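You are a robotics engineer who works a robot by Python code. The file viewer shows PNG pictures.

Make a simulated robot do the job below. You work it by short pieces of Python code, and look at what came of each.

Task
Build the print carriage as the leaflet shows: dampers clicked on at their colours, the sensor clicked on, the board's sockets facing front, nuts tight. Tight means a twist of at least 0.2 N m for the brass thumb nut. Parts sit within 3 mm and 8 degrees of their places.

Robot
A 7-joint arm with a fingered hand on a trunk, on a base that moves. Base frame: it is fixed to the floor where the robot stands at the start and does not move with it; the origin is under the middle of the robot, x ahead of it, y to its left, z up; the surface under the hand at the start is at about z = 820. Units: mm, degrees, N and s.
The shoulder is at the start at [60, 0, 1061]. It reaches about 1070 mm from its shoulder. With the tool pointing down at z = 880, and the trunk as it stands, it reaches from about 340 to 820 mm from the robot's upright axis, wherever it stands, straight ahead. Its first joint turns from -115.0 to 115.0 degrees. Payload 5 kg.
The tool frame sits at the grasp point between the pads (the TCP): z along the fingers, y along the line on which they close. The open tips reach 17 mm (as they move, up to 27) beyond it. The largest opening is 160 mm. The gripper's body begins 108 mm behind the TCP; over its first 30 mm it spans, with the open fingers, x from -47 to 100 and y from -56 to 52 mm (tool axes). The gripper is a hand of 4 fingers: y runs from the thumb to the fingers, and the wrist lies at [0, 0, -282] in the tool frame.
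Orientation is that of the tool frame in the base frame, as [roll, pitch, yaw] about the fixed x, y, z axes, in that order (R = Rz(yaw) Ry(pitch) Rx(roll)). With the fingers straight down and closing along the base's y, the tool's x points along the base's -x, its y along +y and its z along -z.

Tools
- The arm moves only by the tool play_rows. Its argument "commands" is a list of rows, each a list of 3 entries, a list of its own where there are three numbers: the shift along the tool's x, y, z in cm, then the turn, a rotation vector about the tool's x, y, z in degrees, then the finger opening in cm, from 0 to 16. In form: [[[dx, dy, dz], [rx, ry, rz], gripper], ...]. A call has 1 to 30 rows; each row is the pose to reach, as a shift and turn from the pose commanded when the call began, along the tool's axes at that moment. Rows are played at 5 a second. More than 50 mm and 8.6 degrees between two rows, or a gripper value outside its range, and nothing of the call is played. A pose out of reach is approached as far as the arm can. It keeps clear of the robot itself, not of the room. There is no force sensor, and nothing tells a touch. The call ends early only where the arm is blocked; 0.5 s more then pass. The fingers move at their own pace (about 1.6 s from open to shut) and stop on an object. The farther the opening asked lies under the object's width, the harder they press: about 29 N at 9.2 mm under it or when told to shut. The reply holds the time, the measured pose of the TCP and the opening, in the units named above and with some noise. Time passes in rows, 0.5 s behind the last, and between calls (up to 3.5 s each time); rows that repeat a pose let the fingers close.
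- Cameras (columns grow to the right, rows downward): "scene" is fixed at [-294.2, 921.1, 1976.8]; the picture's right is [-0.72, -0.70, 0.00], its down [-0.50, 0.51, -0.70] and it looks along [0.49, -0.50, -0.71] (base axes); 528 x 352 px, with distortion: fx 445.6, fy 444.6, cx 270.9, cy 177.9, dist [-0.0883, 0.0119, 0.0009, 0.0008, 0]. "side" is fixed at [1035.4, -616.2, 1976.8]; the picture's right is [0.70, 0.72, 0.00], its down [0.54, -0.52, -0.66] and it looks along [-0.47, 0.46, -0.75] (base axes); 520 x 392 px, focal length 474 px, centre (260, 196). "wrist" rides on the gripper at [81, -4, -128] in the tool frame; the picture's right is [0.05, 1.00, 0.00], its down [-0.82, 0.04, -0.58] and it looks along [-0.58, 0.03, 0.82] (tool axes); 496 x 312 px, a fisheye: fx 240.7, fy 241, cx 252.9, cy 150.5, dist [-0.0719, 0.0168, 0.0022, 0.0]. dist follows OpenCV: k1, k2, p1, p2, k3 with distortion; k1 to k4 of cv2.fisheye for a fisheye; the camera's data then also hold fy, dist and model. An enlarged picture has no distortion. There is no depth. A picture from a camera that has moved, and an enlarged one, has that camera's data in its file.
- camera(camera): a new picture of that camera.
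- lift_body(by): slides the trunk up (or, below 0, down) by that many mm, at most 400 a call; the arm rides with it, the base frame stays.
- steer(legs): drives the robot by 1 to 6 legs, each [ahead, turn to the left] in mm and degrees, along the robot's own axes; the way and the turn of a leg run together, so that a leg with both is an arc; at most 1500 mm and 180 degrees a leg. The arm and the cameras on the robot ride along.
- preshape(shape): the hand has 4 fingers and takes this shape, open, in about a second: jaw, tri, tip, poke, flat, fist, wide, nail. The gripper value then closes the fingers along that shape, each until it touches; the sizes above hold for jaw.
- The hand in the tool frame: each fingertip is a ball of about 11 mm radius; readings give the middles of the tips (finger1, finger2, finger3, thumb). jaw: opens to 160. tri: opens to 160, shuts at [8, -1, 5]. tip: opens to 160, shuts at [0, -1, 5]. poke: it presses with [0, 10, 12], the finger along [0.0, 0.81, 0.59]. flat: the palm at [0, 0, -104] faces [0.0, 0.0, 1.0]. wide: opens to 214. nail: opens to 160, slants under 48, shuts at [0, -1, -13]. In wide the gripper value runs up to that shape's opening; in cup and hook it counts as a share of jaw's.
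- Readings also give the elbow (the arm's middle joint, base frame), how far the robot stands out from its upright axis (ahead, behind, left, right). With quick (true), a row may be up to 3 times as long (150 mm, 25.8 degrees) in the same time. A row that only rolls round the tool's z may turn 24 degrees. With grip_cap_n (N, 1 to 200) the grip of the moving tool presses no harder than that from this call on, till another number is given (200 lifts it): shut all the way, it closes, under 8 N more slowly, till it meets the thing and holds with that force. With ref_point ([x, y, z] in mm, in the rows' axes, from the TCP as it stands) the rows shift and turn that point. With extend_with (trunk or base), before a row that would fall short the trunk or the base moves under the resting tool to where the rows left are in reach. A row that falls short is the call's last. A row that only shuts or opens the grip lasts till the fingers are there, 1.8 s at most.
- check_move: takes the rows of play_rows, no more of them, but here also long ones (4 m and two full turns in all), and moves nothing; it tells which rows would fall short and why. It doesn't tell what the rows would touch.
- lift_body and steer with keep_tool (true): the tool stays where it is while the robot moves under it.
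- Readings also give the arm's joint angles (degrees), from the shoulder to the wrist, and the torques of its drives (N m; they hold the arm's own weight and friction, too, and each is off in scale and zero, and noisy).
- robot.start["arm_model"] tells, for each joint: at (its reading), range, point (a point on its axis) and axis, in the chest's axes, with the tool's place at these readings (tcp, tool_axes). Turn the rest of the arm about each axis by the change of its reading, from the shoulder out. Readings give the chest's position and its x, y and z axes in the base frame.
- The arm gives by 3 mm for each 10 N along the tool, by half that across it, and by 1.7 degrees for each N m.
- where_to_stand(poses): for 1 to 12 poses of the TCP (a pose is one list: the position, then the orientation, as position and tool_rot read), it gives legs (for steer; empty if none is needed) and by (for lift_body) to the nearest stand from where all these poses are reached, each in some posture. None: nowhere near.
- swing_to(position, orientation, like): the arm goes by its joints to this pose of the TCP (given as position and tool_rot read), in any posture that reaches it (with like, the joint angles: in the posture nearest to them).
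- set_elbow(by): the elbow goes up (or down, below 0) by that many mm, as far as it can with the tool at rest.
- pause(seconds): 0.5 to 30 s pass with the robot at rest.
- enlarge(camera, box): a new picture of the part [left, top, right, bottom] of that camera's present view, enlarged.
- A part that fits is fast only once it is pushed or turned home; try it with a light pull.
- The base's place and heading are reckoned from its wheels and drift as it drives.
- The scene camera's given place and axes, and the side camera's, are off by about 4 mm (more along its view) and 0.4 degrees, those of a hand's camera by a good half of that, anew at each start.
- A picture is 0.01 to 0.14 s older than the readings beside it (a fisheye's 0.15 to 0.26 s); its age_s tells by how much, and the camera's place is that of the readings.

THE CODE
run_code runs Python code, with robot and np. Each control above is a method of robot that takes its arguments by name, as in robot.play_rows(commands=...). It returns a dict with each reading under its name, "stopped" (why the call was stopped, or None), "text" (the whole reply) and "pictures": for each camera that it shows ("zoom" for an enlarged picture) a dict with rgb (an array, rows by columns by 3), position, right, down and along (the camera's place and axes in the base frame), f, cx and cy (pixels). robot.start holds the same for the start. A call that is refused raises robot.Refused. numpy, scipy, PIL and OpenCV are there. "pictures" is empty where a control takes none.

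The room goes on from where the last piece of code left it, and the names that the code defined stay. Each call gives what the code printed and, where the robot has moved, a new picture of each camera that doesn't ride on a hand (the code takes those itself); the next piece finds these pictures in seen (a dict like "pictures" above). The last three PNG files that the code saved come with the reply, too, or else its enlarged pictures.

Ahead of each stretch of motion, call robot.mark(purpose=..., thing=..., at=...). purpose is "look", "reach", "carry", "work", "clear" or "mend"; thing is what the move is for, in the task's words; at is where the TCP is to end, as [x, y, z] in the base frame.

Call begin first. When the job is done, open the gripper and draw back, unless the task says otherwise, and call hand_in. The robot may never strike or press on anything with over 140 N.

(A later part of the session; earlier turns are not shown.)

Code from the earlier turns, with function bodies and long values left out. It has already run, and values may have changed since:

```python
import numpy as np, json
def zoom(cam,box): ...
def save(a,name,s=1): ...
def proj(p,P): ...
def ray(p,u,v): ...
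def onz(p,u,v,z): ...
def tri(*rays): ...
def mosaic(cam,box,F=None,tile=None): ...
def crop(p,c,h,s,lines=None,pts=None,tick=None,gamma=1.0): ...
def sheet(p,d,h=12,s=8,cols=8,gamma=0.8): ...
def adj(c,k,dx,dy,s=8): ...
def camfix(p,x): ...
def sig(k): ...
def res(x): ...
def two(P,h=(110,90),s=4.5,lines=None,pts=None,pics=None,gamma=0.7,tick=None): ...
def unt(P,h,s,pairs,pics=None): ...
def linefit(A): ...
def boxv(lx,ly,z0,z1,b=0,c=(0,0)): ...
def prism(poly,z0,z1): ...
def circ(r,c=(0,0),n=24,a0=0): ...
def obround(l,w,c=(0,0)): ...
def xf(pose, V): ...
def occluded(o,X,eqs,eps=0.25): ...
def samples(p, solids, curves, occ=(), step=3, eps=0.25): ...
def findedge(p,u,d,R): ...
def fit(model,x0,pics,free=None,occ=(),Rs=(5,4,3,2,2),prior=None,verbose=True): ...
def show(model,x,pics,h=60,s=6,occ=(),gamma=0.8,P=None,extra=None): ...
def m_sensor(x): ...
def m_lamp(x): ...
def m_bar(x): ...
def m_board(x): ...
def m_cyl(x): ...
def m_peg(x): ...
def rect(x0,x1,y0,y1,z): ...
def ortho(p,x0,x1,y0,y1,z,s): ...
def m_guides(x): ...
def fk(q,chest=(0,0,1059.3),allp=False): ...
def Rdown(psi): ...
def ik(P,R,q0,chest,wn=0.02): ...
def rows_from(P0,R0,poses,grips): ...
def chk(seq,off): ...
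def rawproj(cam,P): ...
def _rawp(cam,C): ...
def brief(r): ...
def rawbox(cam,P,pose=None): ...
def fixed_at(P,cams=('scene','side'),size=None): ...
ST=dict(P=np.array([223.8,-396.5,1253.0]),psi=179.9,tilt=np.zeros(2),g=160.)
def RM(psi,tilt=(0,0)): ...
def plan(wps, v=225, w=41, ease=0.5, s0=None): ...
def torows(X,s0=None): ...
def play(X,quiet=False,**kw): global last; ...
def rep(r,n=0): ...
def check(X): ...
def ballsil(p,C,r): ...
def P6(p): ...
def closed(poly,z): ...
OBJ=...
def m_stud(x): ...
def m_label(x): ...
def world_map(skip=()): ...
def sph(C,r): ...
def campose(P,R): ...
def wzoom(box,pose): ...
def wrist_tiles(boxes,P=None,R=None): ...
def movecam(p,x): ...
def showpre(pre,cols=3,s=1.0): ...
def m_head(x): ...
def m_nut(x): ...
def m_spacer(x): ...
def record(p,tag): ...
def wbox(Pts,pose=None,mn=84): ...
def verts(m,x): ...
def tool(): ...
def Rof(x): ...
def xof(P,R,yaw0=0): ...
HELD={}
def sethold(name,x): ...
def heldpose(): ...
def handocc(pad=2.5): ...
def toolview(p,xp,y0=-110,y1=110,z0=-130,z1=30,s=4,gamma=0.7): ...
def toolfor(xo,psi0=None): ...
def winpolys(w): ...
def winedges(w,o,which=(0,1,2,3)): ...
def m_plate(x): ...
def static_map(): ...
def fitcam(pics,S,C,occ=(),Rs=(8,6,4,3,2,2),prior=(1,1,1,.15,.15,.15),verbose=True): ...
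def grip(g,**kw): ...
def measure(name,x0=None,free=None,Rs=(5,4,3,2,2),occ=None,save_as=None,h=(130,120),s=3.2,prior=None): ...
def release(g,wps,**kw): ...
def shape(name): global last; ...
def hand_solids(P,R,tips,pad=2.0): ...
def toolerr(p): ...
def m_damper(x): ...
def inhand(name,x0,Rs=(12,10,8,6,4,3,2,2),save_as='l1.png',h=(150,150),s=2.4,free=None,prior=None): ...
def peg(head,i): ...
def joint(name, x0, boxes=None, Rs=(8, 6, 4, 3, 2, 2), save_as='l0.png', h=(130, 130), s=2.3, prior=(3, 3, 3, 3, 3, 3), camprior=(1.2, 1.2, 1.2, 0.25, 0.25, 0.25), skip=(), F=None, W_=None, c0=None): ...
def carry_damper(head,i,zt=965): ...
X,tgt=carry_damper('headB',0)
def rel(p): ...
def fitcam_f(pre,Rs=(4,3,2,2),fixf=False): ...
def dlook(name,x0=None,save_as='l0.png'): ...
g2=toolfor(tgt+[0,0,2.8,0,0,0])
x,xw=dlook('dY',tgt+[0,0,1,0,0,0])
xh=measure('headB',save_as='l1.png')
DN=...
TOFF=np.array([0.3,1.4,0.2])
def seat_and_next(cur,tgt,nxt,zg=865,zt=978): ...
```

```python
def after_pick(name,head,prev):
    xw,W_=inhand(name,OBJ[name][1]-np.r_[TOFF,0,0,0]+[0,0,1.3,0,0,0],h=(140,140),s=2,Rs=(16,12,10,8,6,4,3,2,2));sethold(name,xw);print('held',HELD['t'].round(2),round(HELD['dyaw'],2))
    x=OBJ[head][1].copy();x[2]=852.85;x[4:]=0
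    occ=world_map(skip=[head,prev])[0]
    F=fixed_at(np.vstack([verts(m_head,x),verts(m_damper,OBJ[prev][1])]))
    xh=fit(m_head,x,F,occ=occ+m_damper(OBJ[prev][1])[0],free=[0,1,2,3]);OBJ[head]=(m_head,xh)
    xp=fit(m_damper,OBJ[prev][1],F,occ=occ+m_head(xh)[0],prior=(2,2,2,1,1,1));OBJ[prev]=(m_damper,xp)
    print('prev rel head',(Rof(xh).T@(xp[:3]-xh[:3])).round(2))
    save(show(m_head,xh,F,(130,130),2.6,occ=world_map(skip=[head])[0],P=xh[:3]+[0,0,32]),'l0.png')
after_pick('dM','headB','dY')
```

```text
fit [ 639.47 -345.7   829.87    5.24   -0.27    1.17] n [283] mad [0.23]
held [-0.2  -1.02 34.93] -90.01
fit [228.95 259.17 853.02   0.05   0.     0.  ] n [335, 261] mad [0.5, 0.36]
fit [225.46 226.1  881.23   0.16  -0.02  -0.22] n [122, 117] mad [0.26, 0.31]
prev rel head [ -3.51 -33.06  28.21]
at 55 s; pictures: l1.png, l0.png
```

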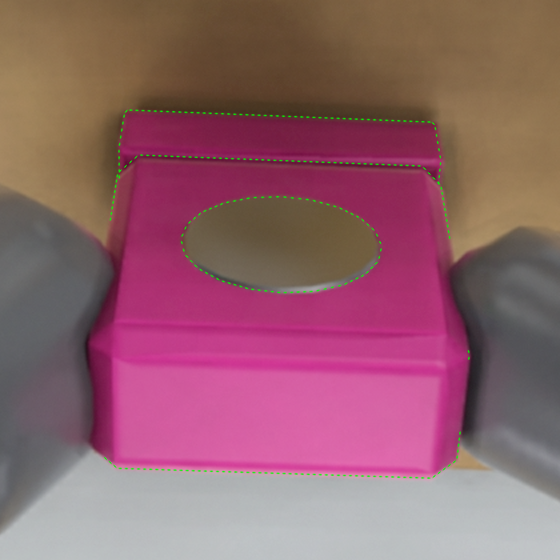

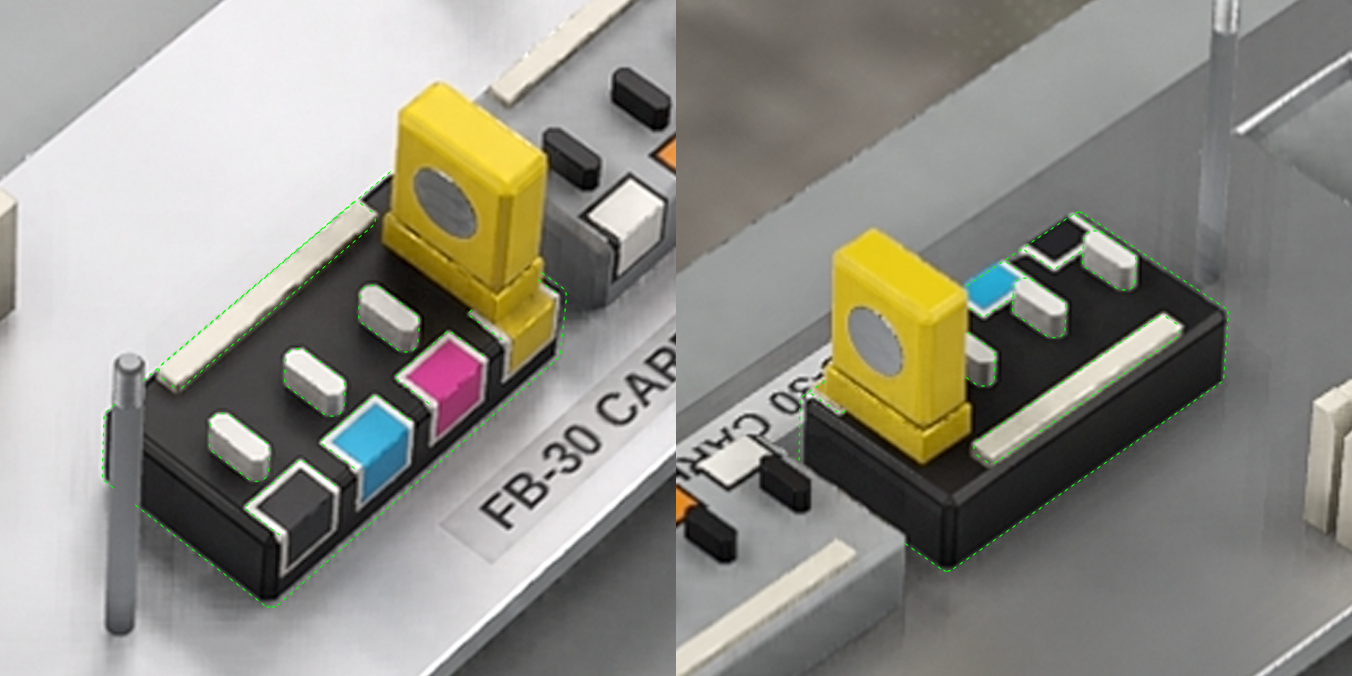

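```python
OFF=np.array([0,0.2,0.5,0.4,0,-0.4])
def carry_damper(name,head,i):
    global tgt
    tgt=peg(head,i);goal=toolfor(tgt+[0,0,10,0,0,0]-OFF);P=ST['P'];G=goal['P']
    d=G[:2]-P[:2];d/=np.linalg.norm(d)
    X=plan([dict(P=[P[0],P[1],925],r=16,v=150),dict(P=[P[0]+d[0]*70,P[1]+d[1]*70,965],r=40),dict(P=[G[0],G[1],992],psi=goal['psi'],tilt=goal['tilt'],r=30),dict(goal,v=110)])
    if not check(X): raise RuntimeError('reach')
    robot.mark(purpose='carry',thing=DN[name],at=[round(v) for v in G-[0,0,10]]);play(X)
def hover_look(name,boxes=([190,0,310,120],)):
    global xest
    x0=heldpose()+OFF
    xj,c,Wc,F=joint(name,x0,boxes=list(boxes),c0=[0,0.3,1,0,0,0],camprior=(1,1,1,.2,.2,.2))
    xF=fit(OBJ[name][0],xj,F,occ=handocc()+world_map(skip=[name])[0],Rs=(3,2,2),prior=(1,1,1,.5,.5,.5))
    print('cmd err',(heldpose()-tgt).round(2),'\njoint err',(xj-tgt).round(2),'\nfixed err',(xF-tgt).round(2))
    xest=(xj+xF)/2;xest[2]=xF[2];xest[3:]=(xest[3:]+x0[3:])/2
carry_damper('dM','headB',1)
```

```text
24 every row is in reach
rows 24 t 60.6 cmd [225.8 248.1 925.5] psi 89.7 g 19.0 | read-cmd [0.3 2.7 0.9] rot [0.04 0.09 0.44] grip 27.7
  tips [[30.4, 95.6, 5.2], [0.1, 21.6, 4.7], [-29.9, 105.0, 0.3], [-0.4, -24.1, 2.8]] 
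  q [3.2, 19.0, 48.5, 133.2, -36.1, 41.7, 53.6] tau [0.58, -14.39, 2.66, -7.29, 0.02, -0.21, -0.08] cz 1145.3
at 61 s; pictures: scene, side
```

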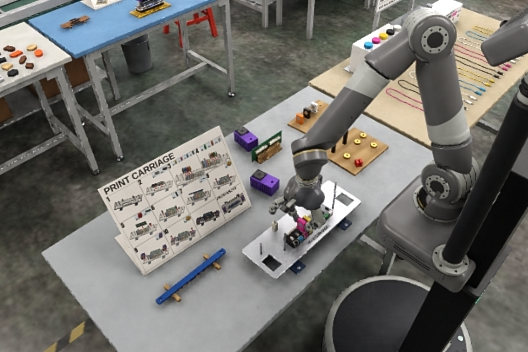

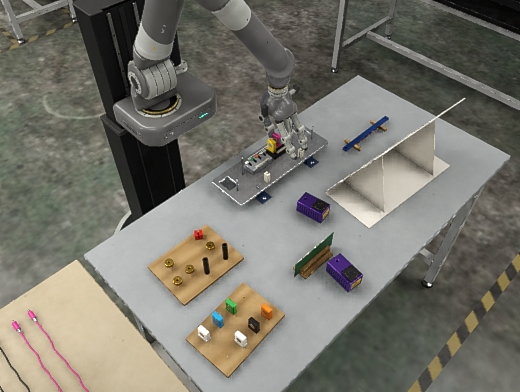

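```python
hover_look('dM')
```

```text
joint [225.71 249.4  892.96   0.19   0.17   0.37] cam [-0.56  1.45  1.63 -0.14 -0.02  0.34] n [261, 84, 51, 421, 453] mad [0.23, 0.87, 0.99, 0.34, 0.36]
fit [225.94 249.67 891.99   0.48   0.31   0.08] n [95, 53] mad [0.31, 0.46]
cmd err [ 0.  -0.2  9.5 -0.4  0.   0.4] 
joint err [ 0.4   1.24 11.93  0.15  0.17  0.37] 
fixed err [ 0.64  1.5  10.96  0.44  0.31  0.08]
at 61 s; pictures: l0.png
```

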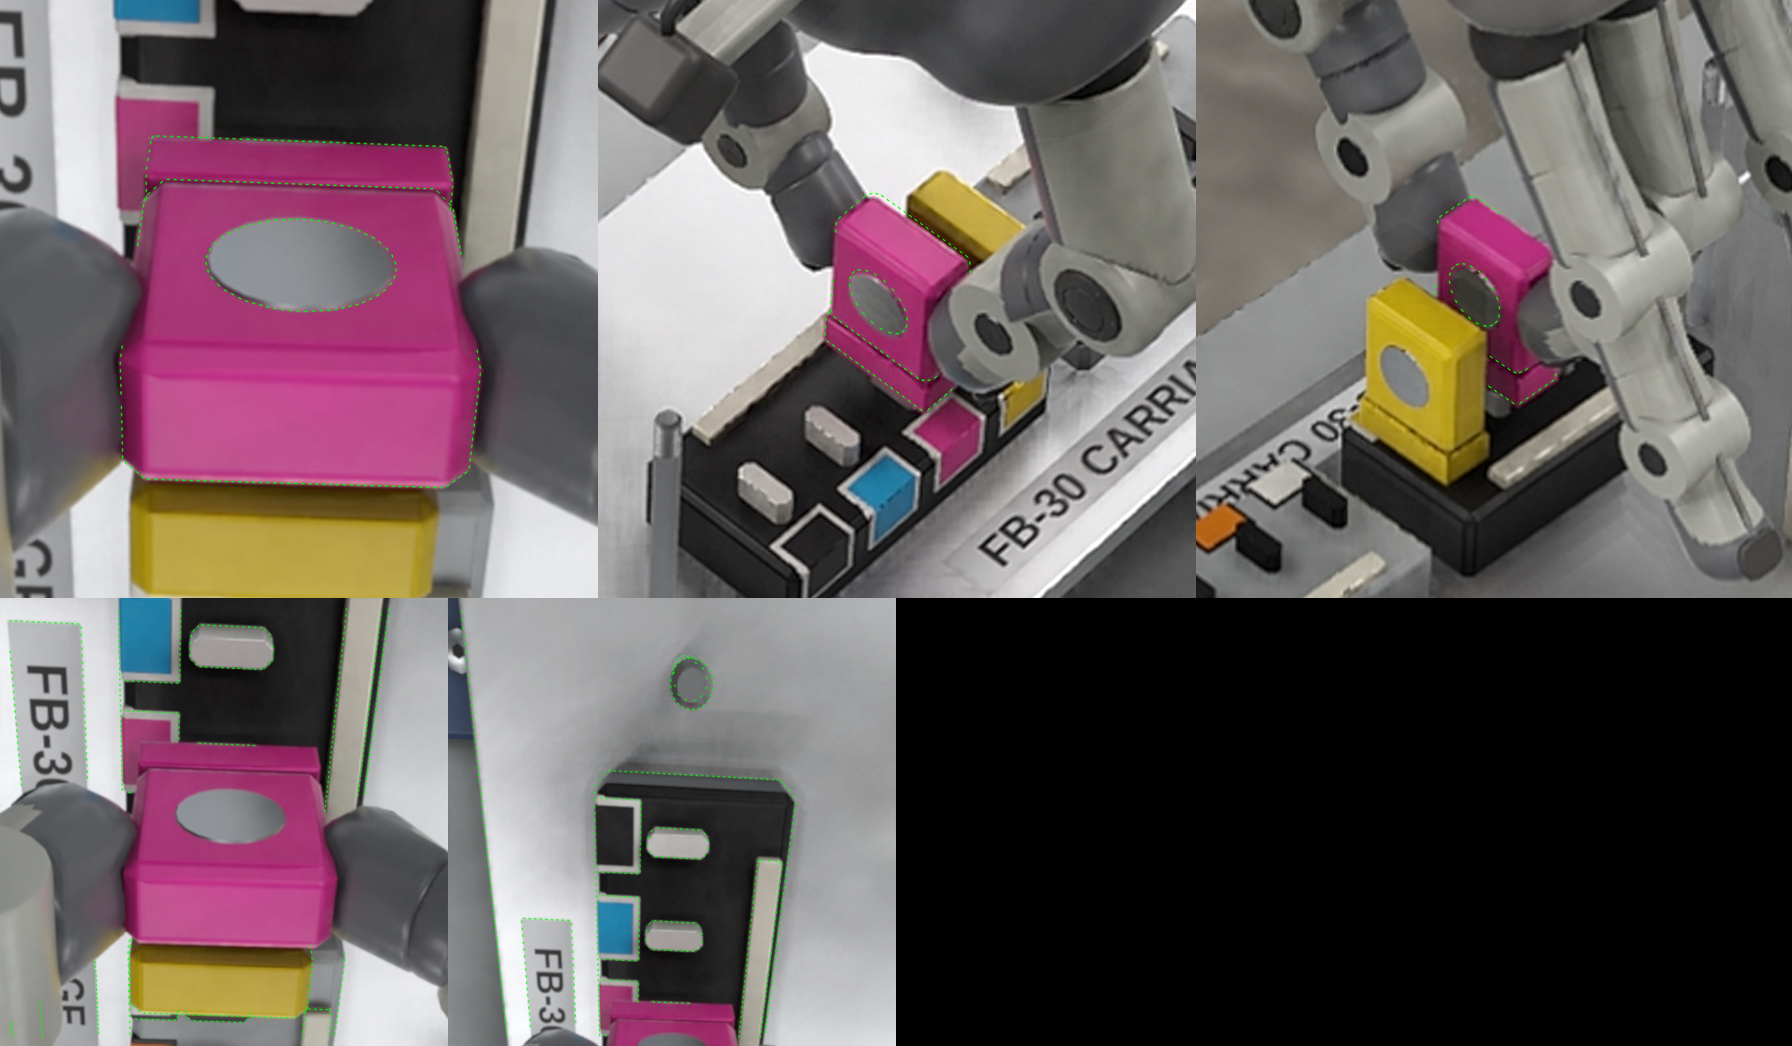

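```python
def insert_press(name,depth=-6.0,label=None):
    sethold(name,xest)
    g1=toolfor(tgt+[0,0,8.2,0,0,0]);g2=toolfor(tgt+[0,0,depth,0,0,0])
    robot.mark(purpose='work',thing=label or DN[name],at=[round(v) for v in toolfor(tgt)['P']])
    play(plan([dict(g1,v=12,r=0.7),dict(g2,v=16)],ease=0.2))
def pull(h=2.8):
    play(plan([dict(toolfor(tgt+[0,0,h,0,0,0]),v=20)],ease=0.2))
def pull_look(name,head):
    x,xw=dlook(name,tgt+[0,0,2,0,0,0]);print('damper-target',(x-tgt).round(2))
    OBJ[name]=(m_damper,x)
    others=[k for k in OBJ if k[0]=='d' and OBJ[k][1][0]<300]
    F=fixed_at(verts(m_head,OBJ[head][1]));x0=OBJ[head][1]+[0,0,1.5,0,0,0]
    occ=handocc()+world_map(skip=[head])[0]
    xh=fit(m_head,x0,F,occ=occ,Rs=(6,5,4,3,2,2),prior=(1,1,3,.5,2,1))
    print('damper rel head',(Rof(xh).T@(x[:3]-xh[:3])).round(2))
    save(show(m_head,xh,F,(130,120),2.8,occ=occ,P=xh[:3]+[0,0,30]),'l1.png')
insert_press('dM')
```

```text
rows 7 t 62.2 cmd [225.3 246.8 908.5] psi 89.5 g 19.0 | read-cmd [0.4 2.  6.2] rot [ 0.26 -0.   -0.11] grip 28.2
  tips [[30.4, 95.6, 5.2], [0.1, 21.6, 4.7], [-29.9, 105.0, 0.3], [-0.3, -22.9, 3.5]] 
  q [1.2, 20.3, 46.4, 134.0, -37.8, 39.4, 56.8] tau [-0.59, -8.98, 1.04, -2.86, 0.0, -0.14, -0.09] cz 1145.7
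at 62 s; pictures: scene, side
```

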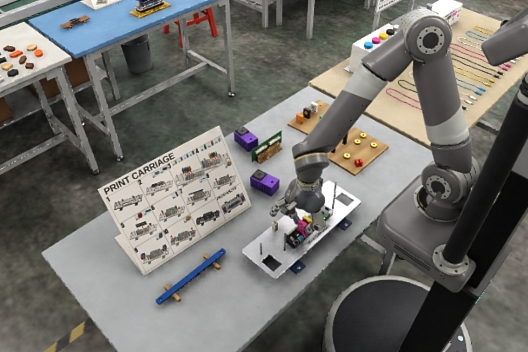

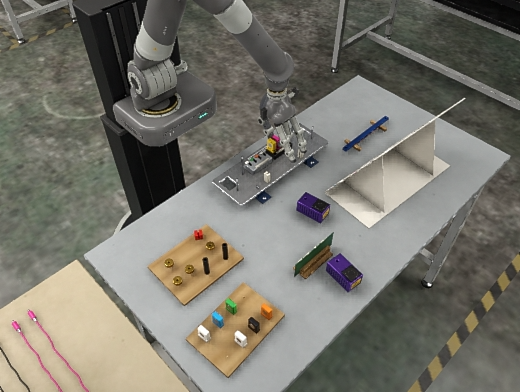

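```python
x,xw=dlook('dM',tgt);print((x-tgt).round(2))
```

```text
fit [225.26 247.89 881.26   0.23  -0.26  -0.91] n [90, 32] mad [0.25, 0.34]
cmd [225.3  248.16 875.03   0.05   0.     0.  ] 
in hand (wrist)  [225.44 247.17 875.55  -0.46  -0.23   0.19]
[-0.04 -0.27  0.23  0.18 -0.26 -0.91]
at 62 s; pictures: l0.png
```

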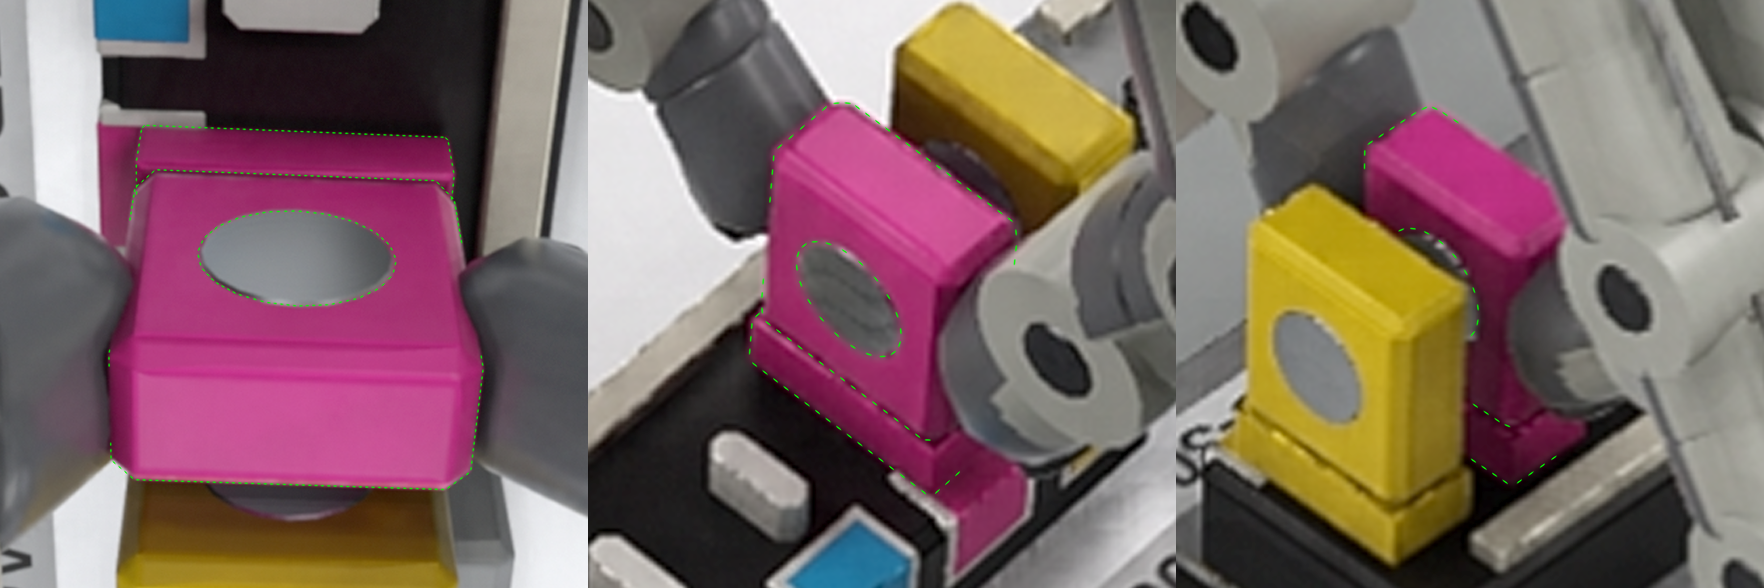

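```python
pull(2.5)
```

```text
rows 4 t 63.5 cmd [225.3 246.8 917. ] psi 89.5 g 19.0 | read-cmd [-0.7 -0.2 -0. ] rot [0.26 0.   0.09] grip 28.0
  tips [[30.4, 95.6, 5.2], [0.1, 21.6, 4.7], [-29.9, 105.0, 0.3], [0.3, -24.7, 3.2]] 
  q [2.0, 19.7, 47.0, 133.9, -37.0, 40.0, 55.6] tau [0.44, -14.57, 3.02, -7.28, 0.09, 0.12, -0.15] cz 1145.4
at 63 s; pictures: scene, side
```

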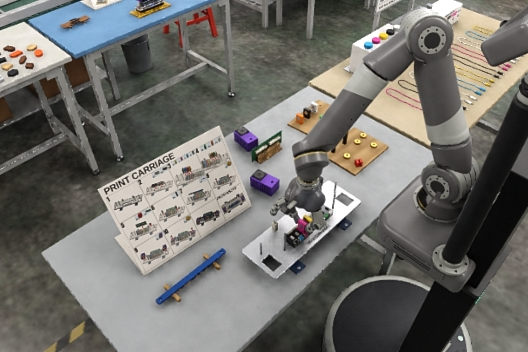

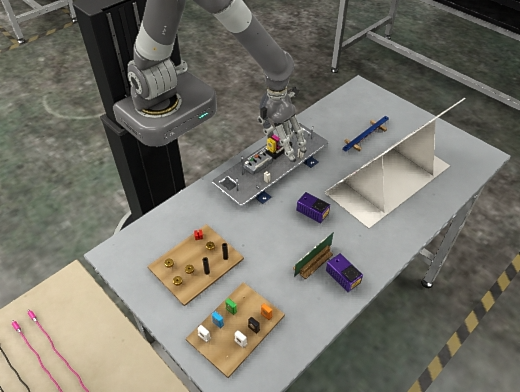

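```python
pull_look('dM','headB')
```

```text
fit [225.24 247.4  883.58   0.36   0.83  -0.93] n [91, 37] mad [0.29, 0.27]
cmd [225.3  248.16 883.53   0.05   0.     0.  ] 
in hand (wrist)  [225.29 247.62 883.27  -0.4    0.77   0.07]
damper-target [-0.06 -0.76  2.55  0.31  0.83 -0.93]
fit [228.96 258.28 855.47   0.22  -0.25  -0.39] n [248, 85] mad [0.49, 0.35]
damper rel head [ -3.57 -10.99  28.09]
at 63 s; pictures: l0.png, l1.png
```

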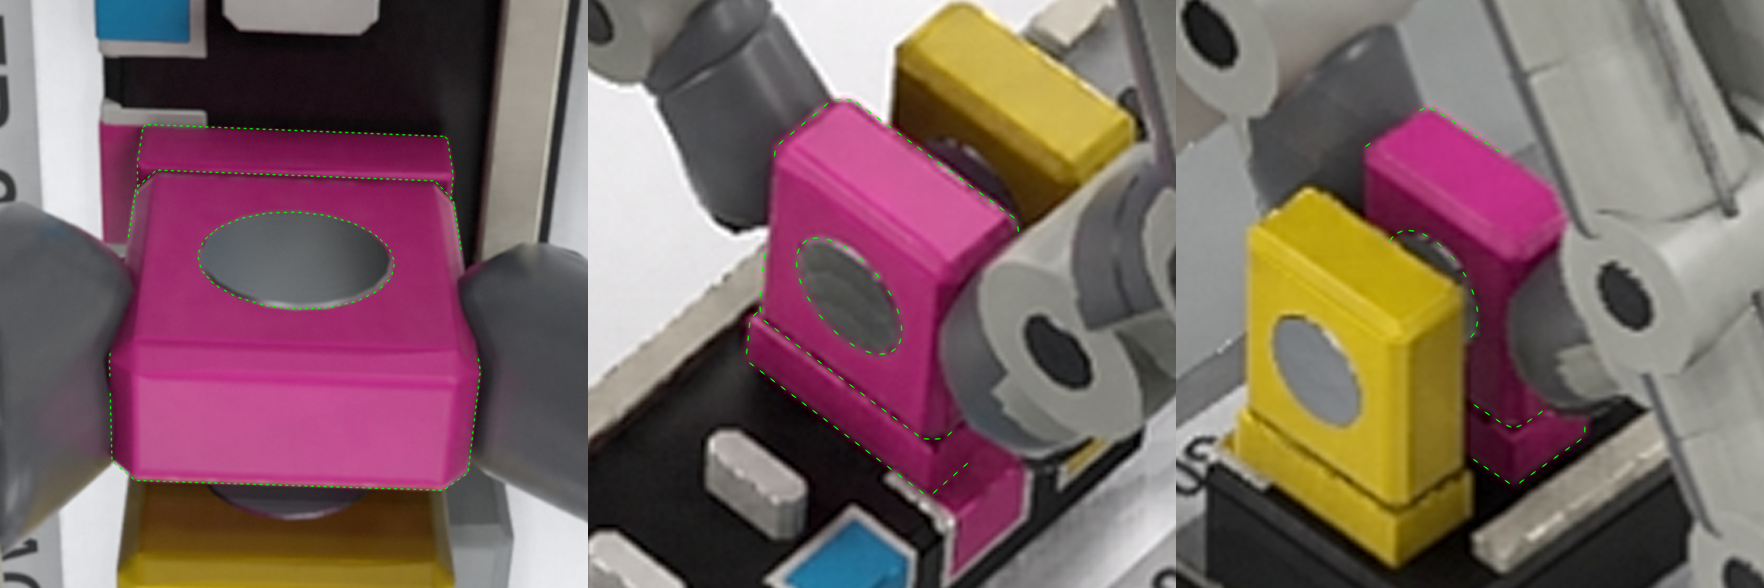

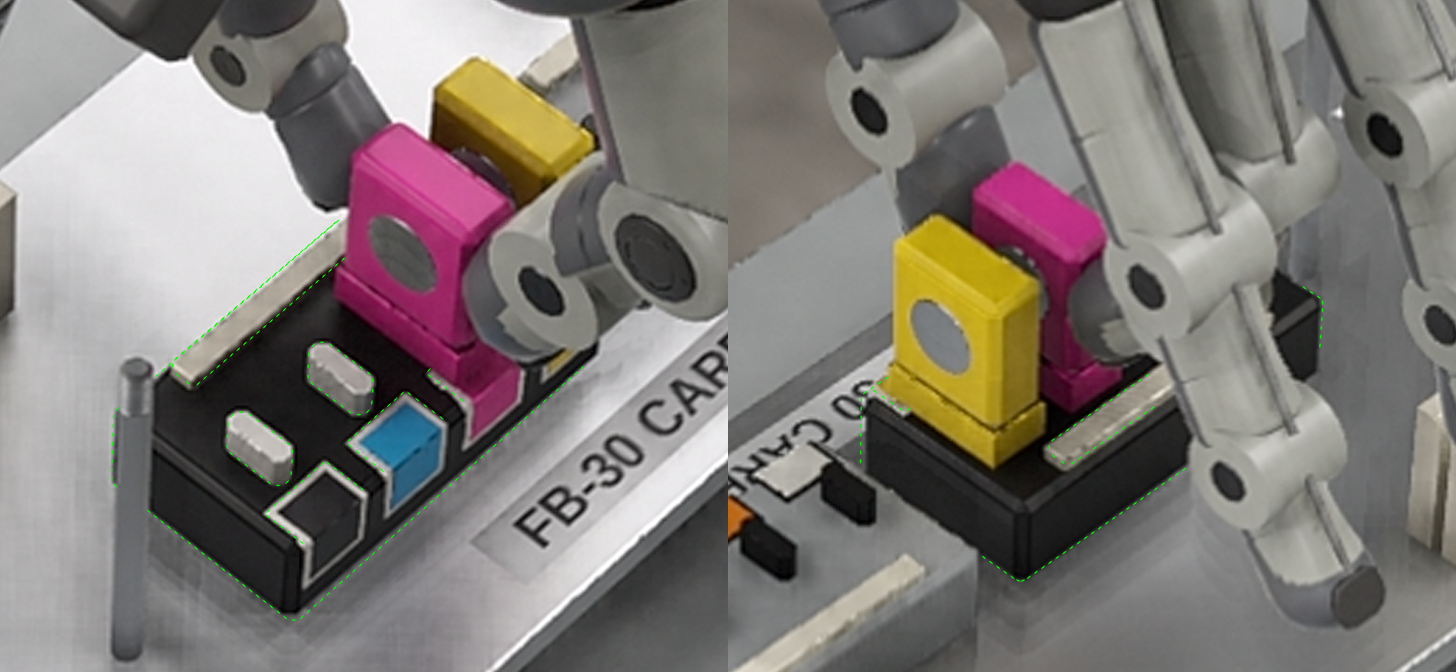

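```python
NOM={'headB':P6([229.25,259.4,852.9,0]),'headG':P6([229.3,159.4,852.9,0])}
def finish(name,head,i,nxt):
    xm=OBJ[name][1].copy();h=heldpose();xm[3:]=h[3:];sethold(name,xm)
    OBJ[head]=(m_head,NOM[head].copy());t=peg(head,i);t[2]+=0.1;OBJ[name]=(m_damper,t.copy())
    seat_and_next(name,t,nxt)
finish('dM','headB',1,'dC')
```

```text
25 every row is in reach
rows 19 t 71.3 cmd [ 556.4 -302.5  864.8] psi 95.1 g 19.0 | read-cmd [0.5 1.4 0.9] rot [-0.12  0.19 -0.18] grip 27.4
  tips [[30.5, 111.1, -3.4], [0.8, 19.9, 4.0], [-29.4, 112.1, -4.2], [0.0, -22.9, 2.2]] 
  q [41.4, 58.4, 27.9, 68.9, -47.1, 69.6, -34.8] tau [0.39, -33.14, 4.82, -9.93, 0.02, -0.12, -0.13] cz 1145.9
at 71 s; pictures: scene, side
```

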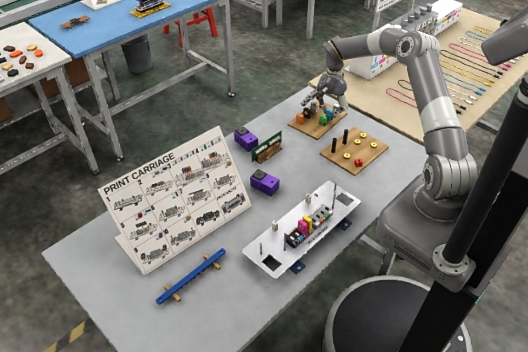

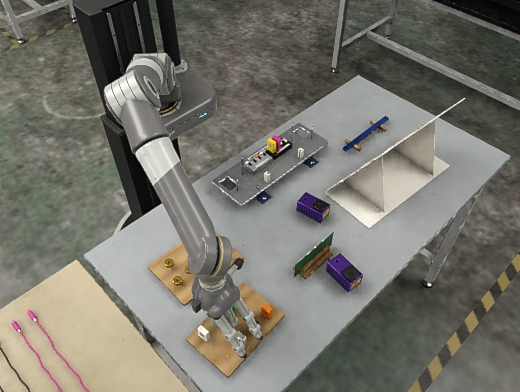

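```python
after_pick('dC','headB','dM')
```

```text
fit [ 556.01 -301.79  831.68    5.4    -0.2     1.08] n [279] mad [0.13]
held [ 0.69 -0.28 33.12] -89.68
fit [228.57 258.97 852.89   0.01   0.     0.  ] n [267, 209] mad [0.46, 0.4]
fit [225.05 247.99 881.34   0.37  -0.02  -0.24] n [121, 72] mad [0.25, 0.38]
prev rel head [ -3.53 -10.99  28.46]
at 71 s; pictures: l1.png, l0.png
```

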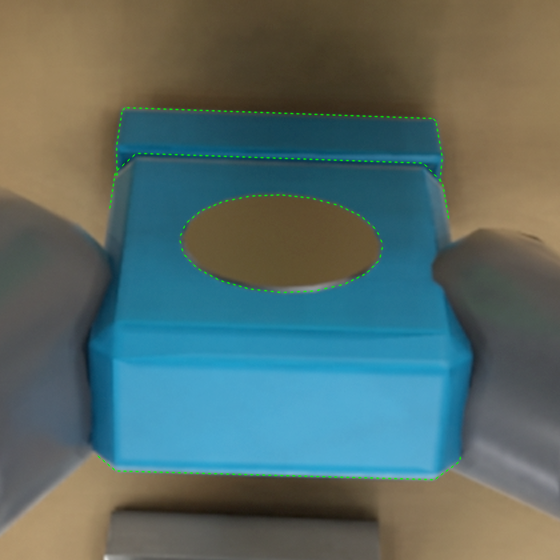

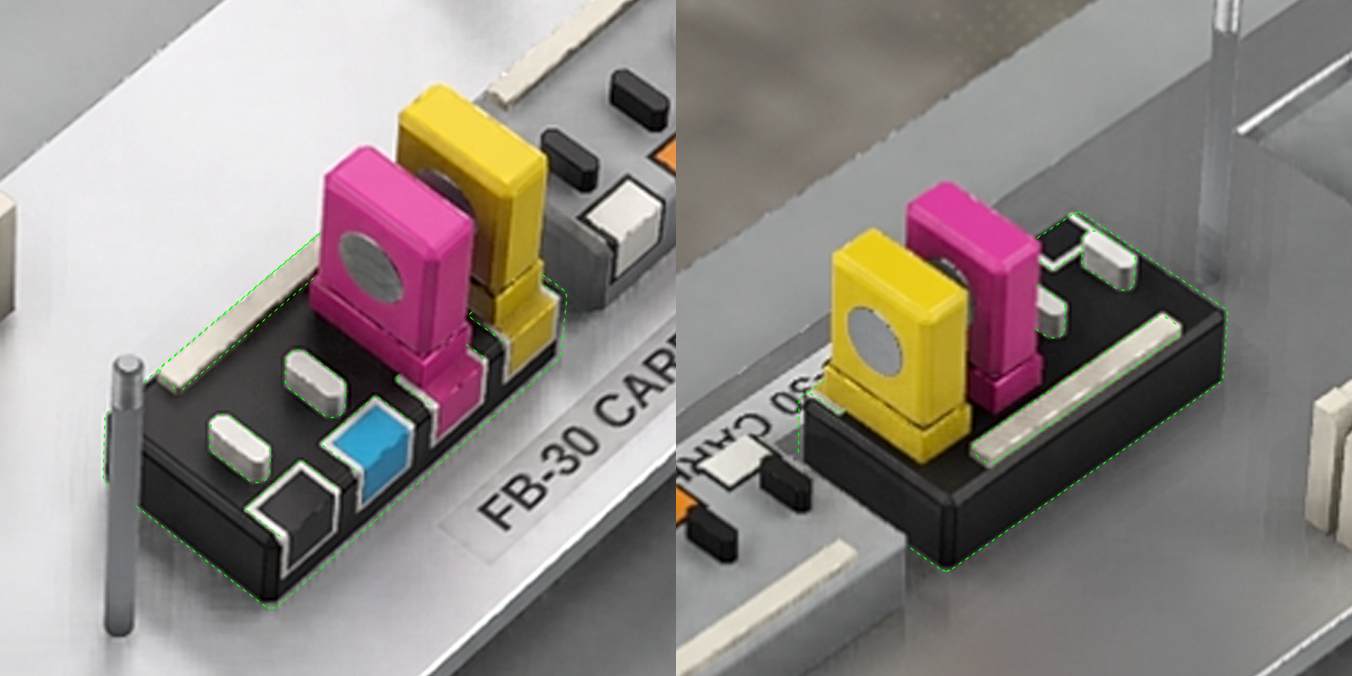

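```python
OBJ['dY']=(m_damper,peg('headB',0));OFF=np.array([0.3,0.6,0.9,0.4,0,-0.4])
carry_damper('dC','headB',2)
```

```text
22 every row is in reach
rows 22 t 76.2 cmd [224.5 268.6 923.1] psi 89.3 g 19.0 | read-cmd [-0.9  0.5  0.4] rot [ 0.   -0.2   0.11] grip 26.4
  tips [[30.3, 93.9, 3.8], [0.7, 20.0, 5.1], [-30.2, 94.8, 4.3], [0.3, -23.2, 2.9]] 
  q [0.2, 21.2, 48.5, 131.2, -38.8, 43.1, 58.1] tau [0.03, -14.34, 2.91, -7.5, -0.09, -0.12, -0.17] cz 1145.7
at 76 s; pictures: scene, side
```

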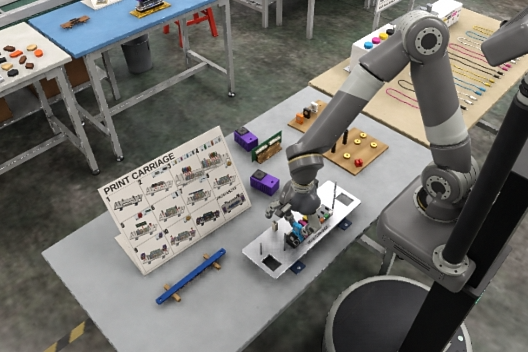

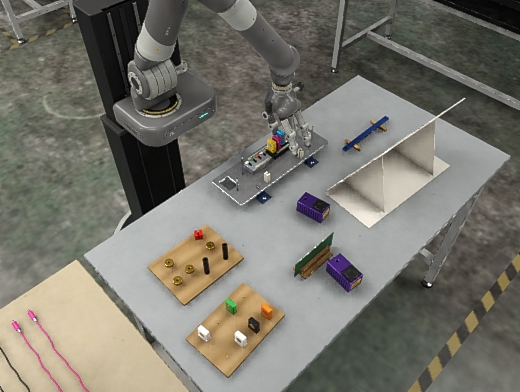

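```python
hover_look('dC')
```

```text
joint [224.28 270.48 890.94  -0.06   0.28   0.12] cam [-1.95  0.79  1.26 -0.11 -0.27  0.17] n [245, 88, 38, 352, 311] mad [0.13, 0.38, 0.51, 0.38, 0.4]
fit [224.71 270.82 890.77  -0.33   0.93   0.3 ] n [91, 45] mad [0.26, 0.42]
cmd err [-0.3 -0.6  9.1 -0.4  0.   0.4] 
joint err [-0.64  0.51 10.05 -0.07  0.28  0.12] 
fixed err [-0.21  0.85  9.87 -0.35  0.93  0.3 ]
at 76 s; pictures: l0.png
```

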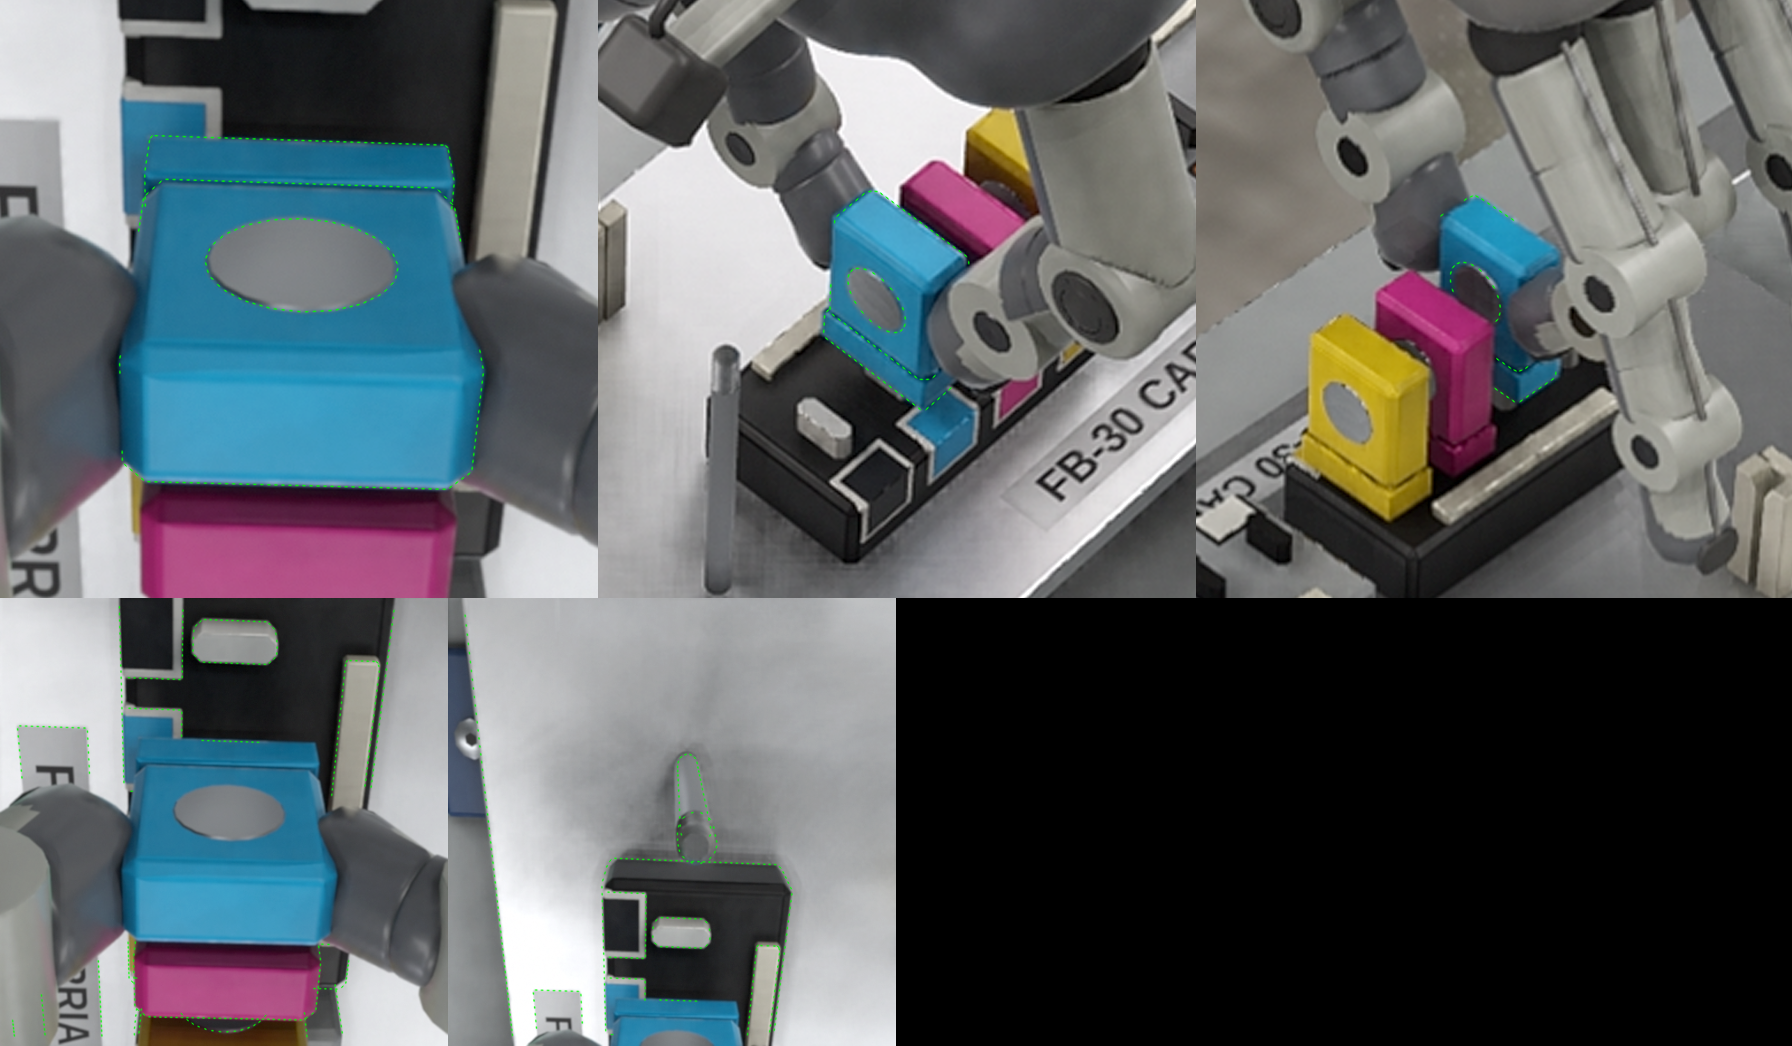

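```python
def press_pull(name,depth=-6.0,h=2.5,label=None):
    sethold(name,xest)
    g1=toolfor(tgt+[0,0,8.2,0,0,0]);g2=toolfor(tgt+[0,0,depth,0,0,0])
    robot.mark(purpose='work',thing=label or DN[name],at=[round(v) for v in toolfor(tgt)['P']])
    play(plan([dict(g1,v=12,r=0.7),dict(g2,v=16)],ease=0.2))
    pull(h)
press_pull('dC')
```

```text
rows 7 t 77.7 cmd [224.9 268.1 907.3] psi 89.4 g 19.0 | read-cmd [0.9 1.4 5.8] rot [ 0.31 -0.2   0.1 ] grip 26.7
  tips [[30.3, 93.9, 3.8], [0.7, 20.0, 5.1], [-30.2, 94.8, 4.3], [0.3, -23.2, 2.9]] 
  q [-1.5, 22.6, 46.6, 131.5, -40.4, 41.3, 60.3] tau [-0.14, -10.08, 1.41, -4.91, -0.14, -0.66, -0.07] cz 1144.5
rows 4 t 78.7 cmd [224.9 268.1 915.8] psi 89.4 g 19.0 | read-cmd [-0.6  0.6 -0.4] rot [ 0.31 -0.1   0.1 ] grip 26.4
  tips [[30.3, 93.9, 3.8], [0.7, 20.0, 5.1], [-30.2, 94.8, 4.3], [0.3, -23.2, 2.9]] 
  q [-1.0, 22.0, 47.1, 131.6, -39.7, 41.7, 59.5] tau [0.23, -15.21, 2.92, -7.16, 0.02, -0.16, -0.03] cz 1145.8
at 79 s; pictures: scene, side
```

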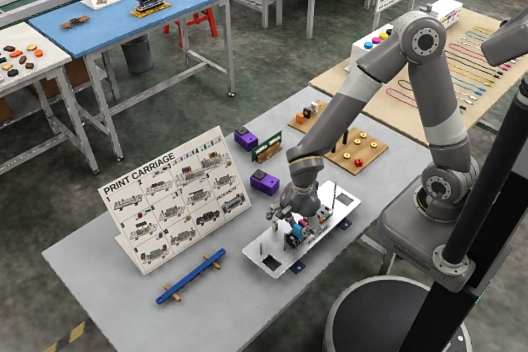

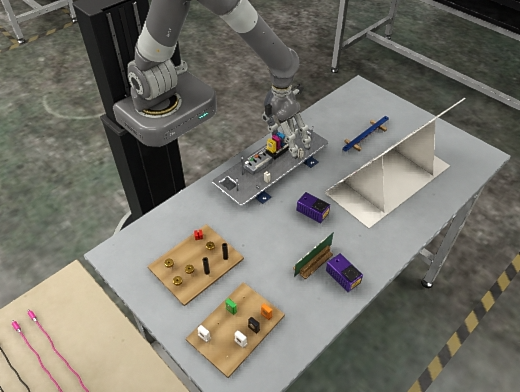

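```python
pull_look('dC','headB')
```

```text
fit [225.17 269.76 882.69   0.77   1.05  -1.33] n [91, 36] mad [0.23, 0.25]
cmd [224.92 269.97 883.4    0.01   0.     0.  ] 
in hand (wrist)  [225.62 269.73 882.64  -0.04   0.16   0.15]
damper-target [ 0.25 -0.21  1.79  0.76  1.05 -1.33]
fit [228.75 258.9  854.54   0.66  -0.07   0.12] n [155, 109] mad [0.49, 0.31]
damper rel head [-3.51 10.86 28.16]
at 79 s; pictures: l0.png, l1.png
```

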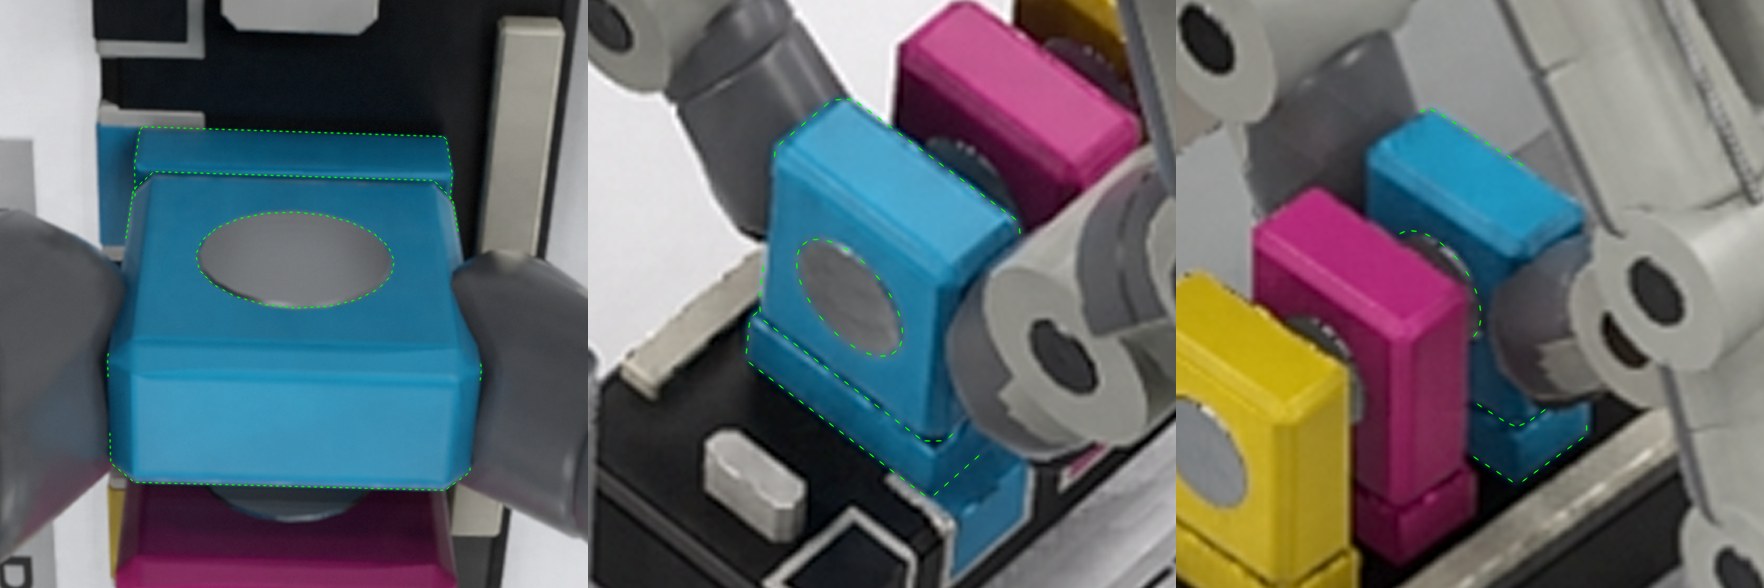

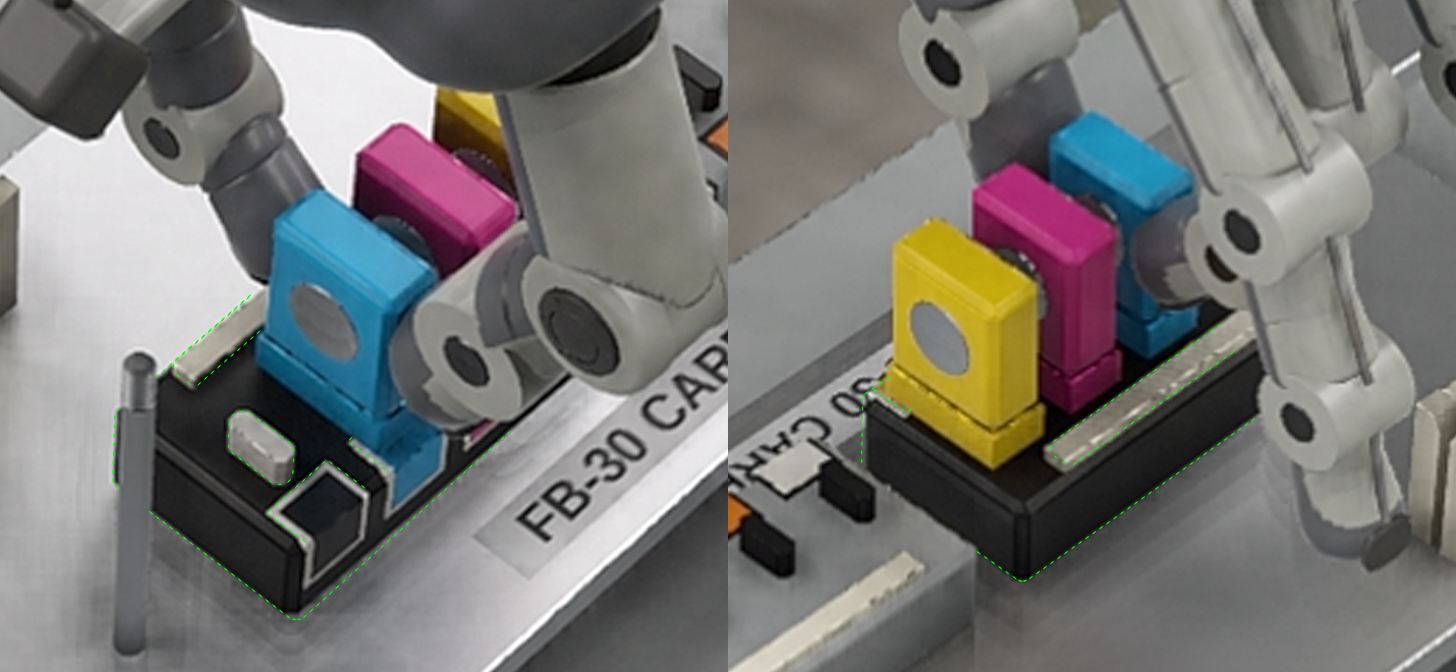

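```python
def finish(name,head,i,nxt,dyaw=0):
    xm=OBJ[name][1].copy();h=heldpose();xm[3:]=h[3:];xm[3]+=dyaw;sethold(name,xm)
    OBJ[head]=(m_head,NOM[head].copy());t=peg(head,i);t[2]+=0.1;OBJ[name]=(m_damper,t.copy())
    if nxt: seat_and_next(name,t,nxt)
    return t
finish('dC','headB',2,'dK',0.5)
```

```text
25 every row is in reach
rows 20 t 86.4 cmd [ 631.9 -245.8  864.8] psi 94.8 g 19.0 | read-cmd [0.5 2.  0.6] rot [0.08 0.21 0.1 ] grip 27.4
  tips [[29.8, 110.0, -3.1], [-0.4, 22.7, 4.8], [-29.7, 109.3, -2.1], [0.3, -23.7, 3.0]] 
  q [31.6, 66.6, 28.9, 51.8, -51.3, 79.8, -35.1] tau [0.27, -35.95, 4.34, -9.85, 0.04, -0.14, -0.11] cz 1146.1
at 86 s; pictures: scene, side
```

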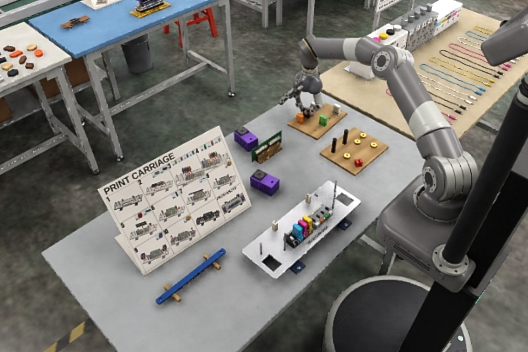

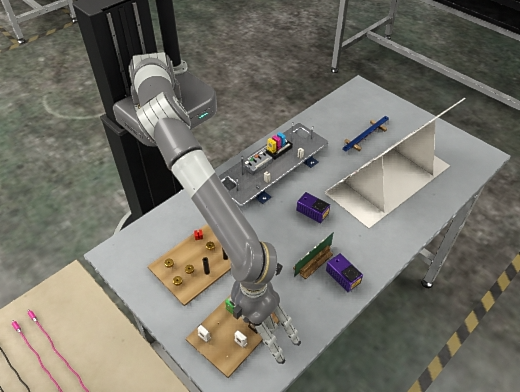

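```python
after_pick('dK','headB','dC')
```

```text
fit [ 630.41 -247.81  828.38    4.44   -0.44    2.4 ] n [267] mad [0.29]
held [-1.89 -1.64 36.42] -90.36
fit [229.31 259.37 853.1    0.12   0.     0.  ] n [201, 167] mad [0.65, 0.54]
fit [225.67 270.12 881.25   0.05  -0.13  -0.4 ] n [123, 74] mad [0.24, 0.41]
prev rel head [-3.61 10.76 28.15]
at 86 s; pictures: l1.png, l0.png
```

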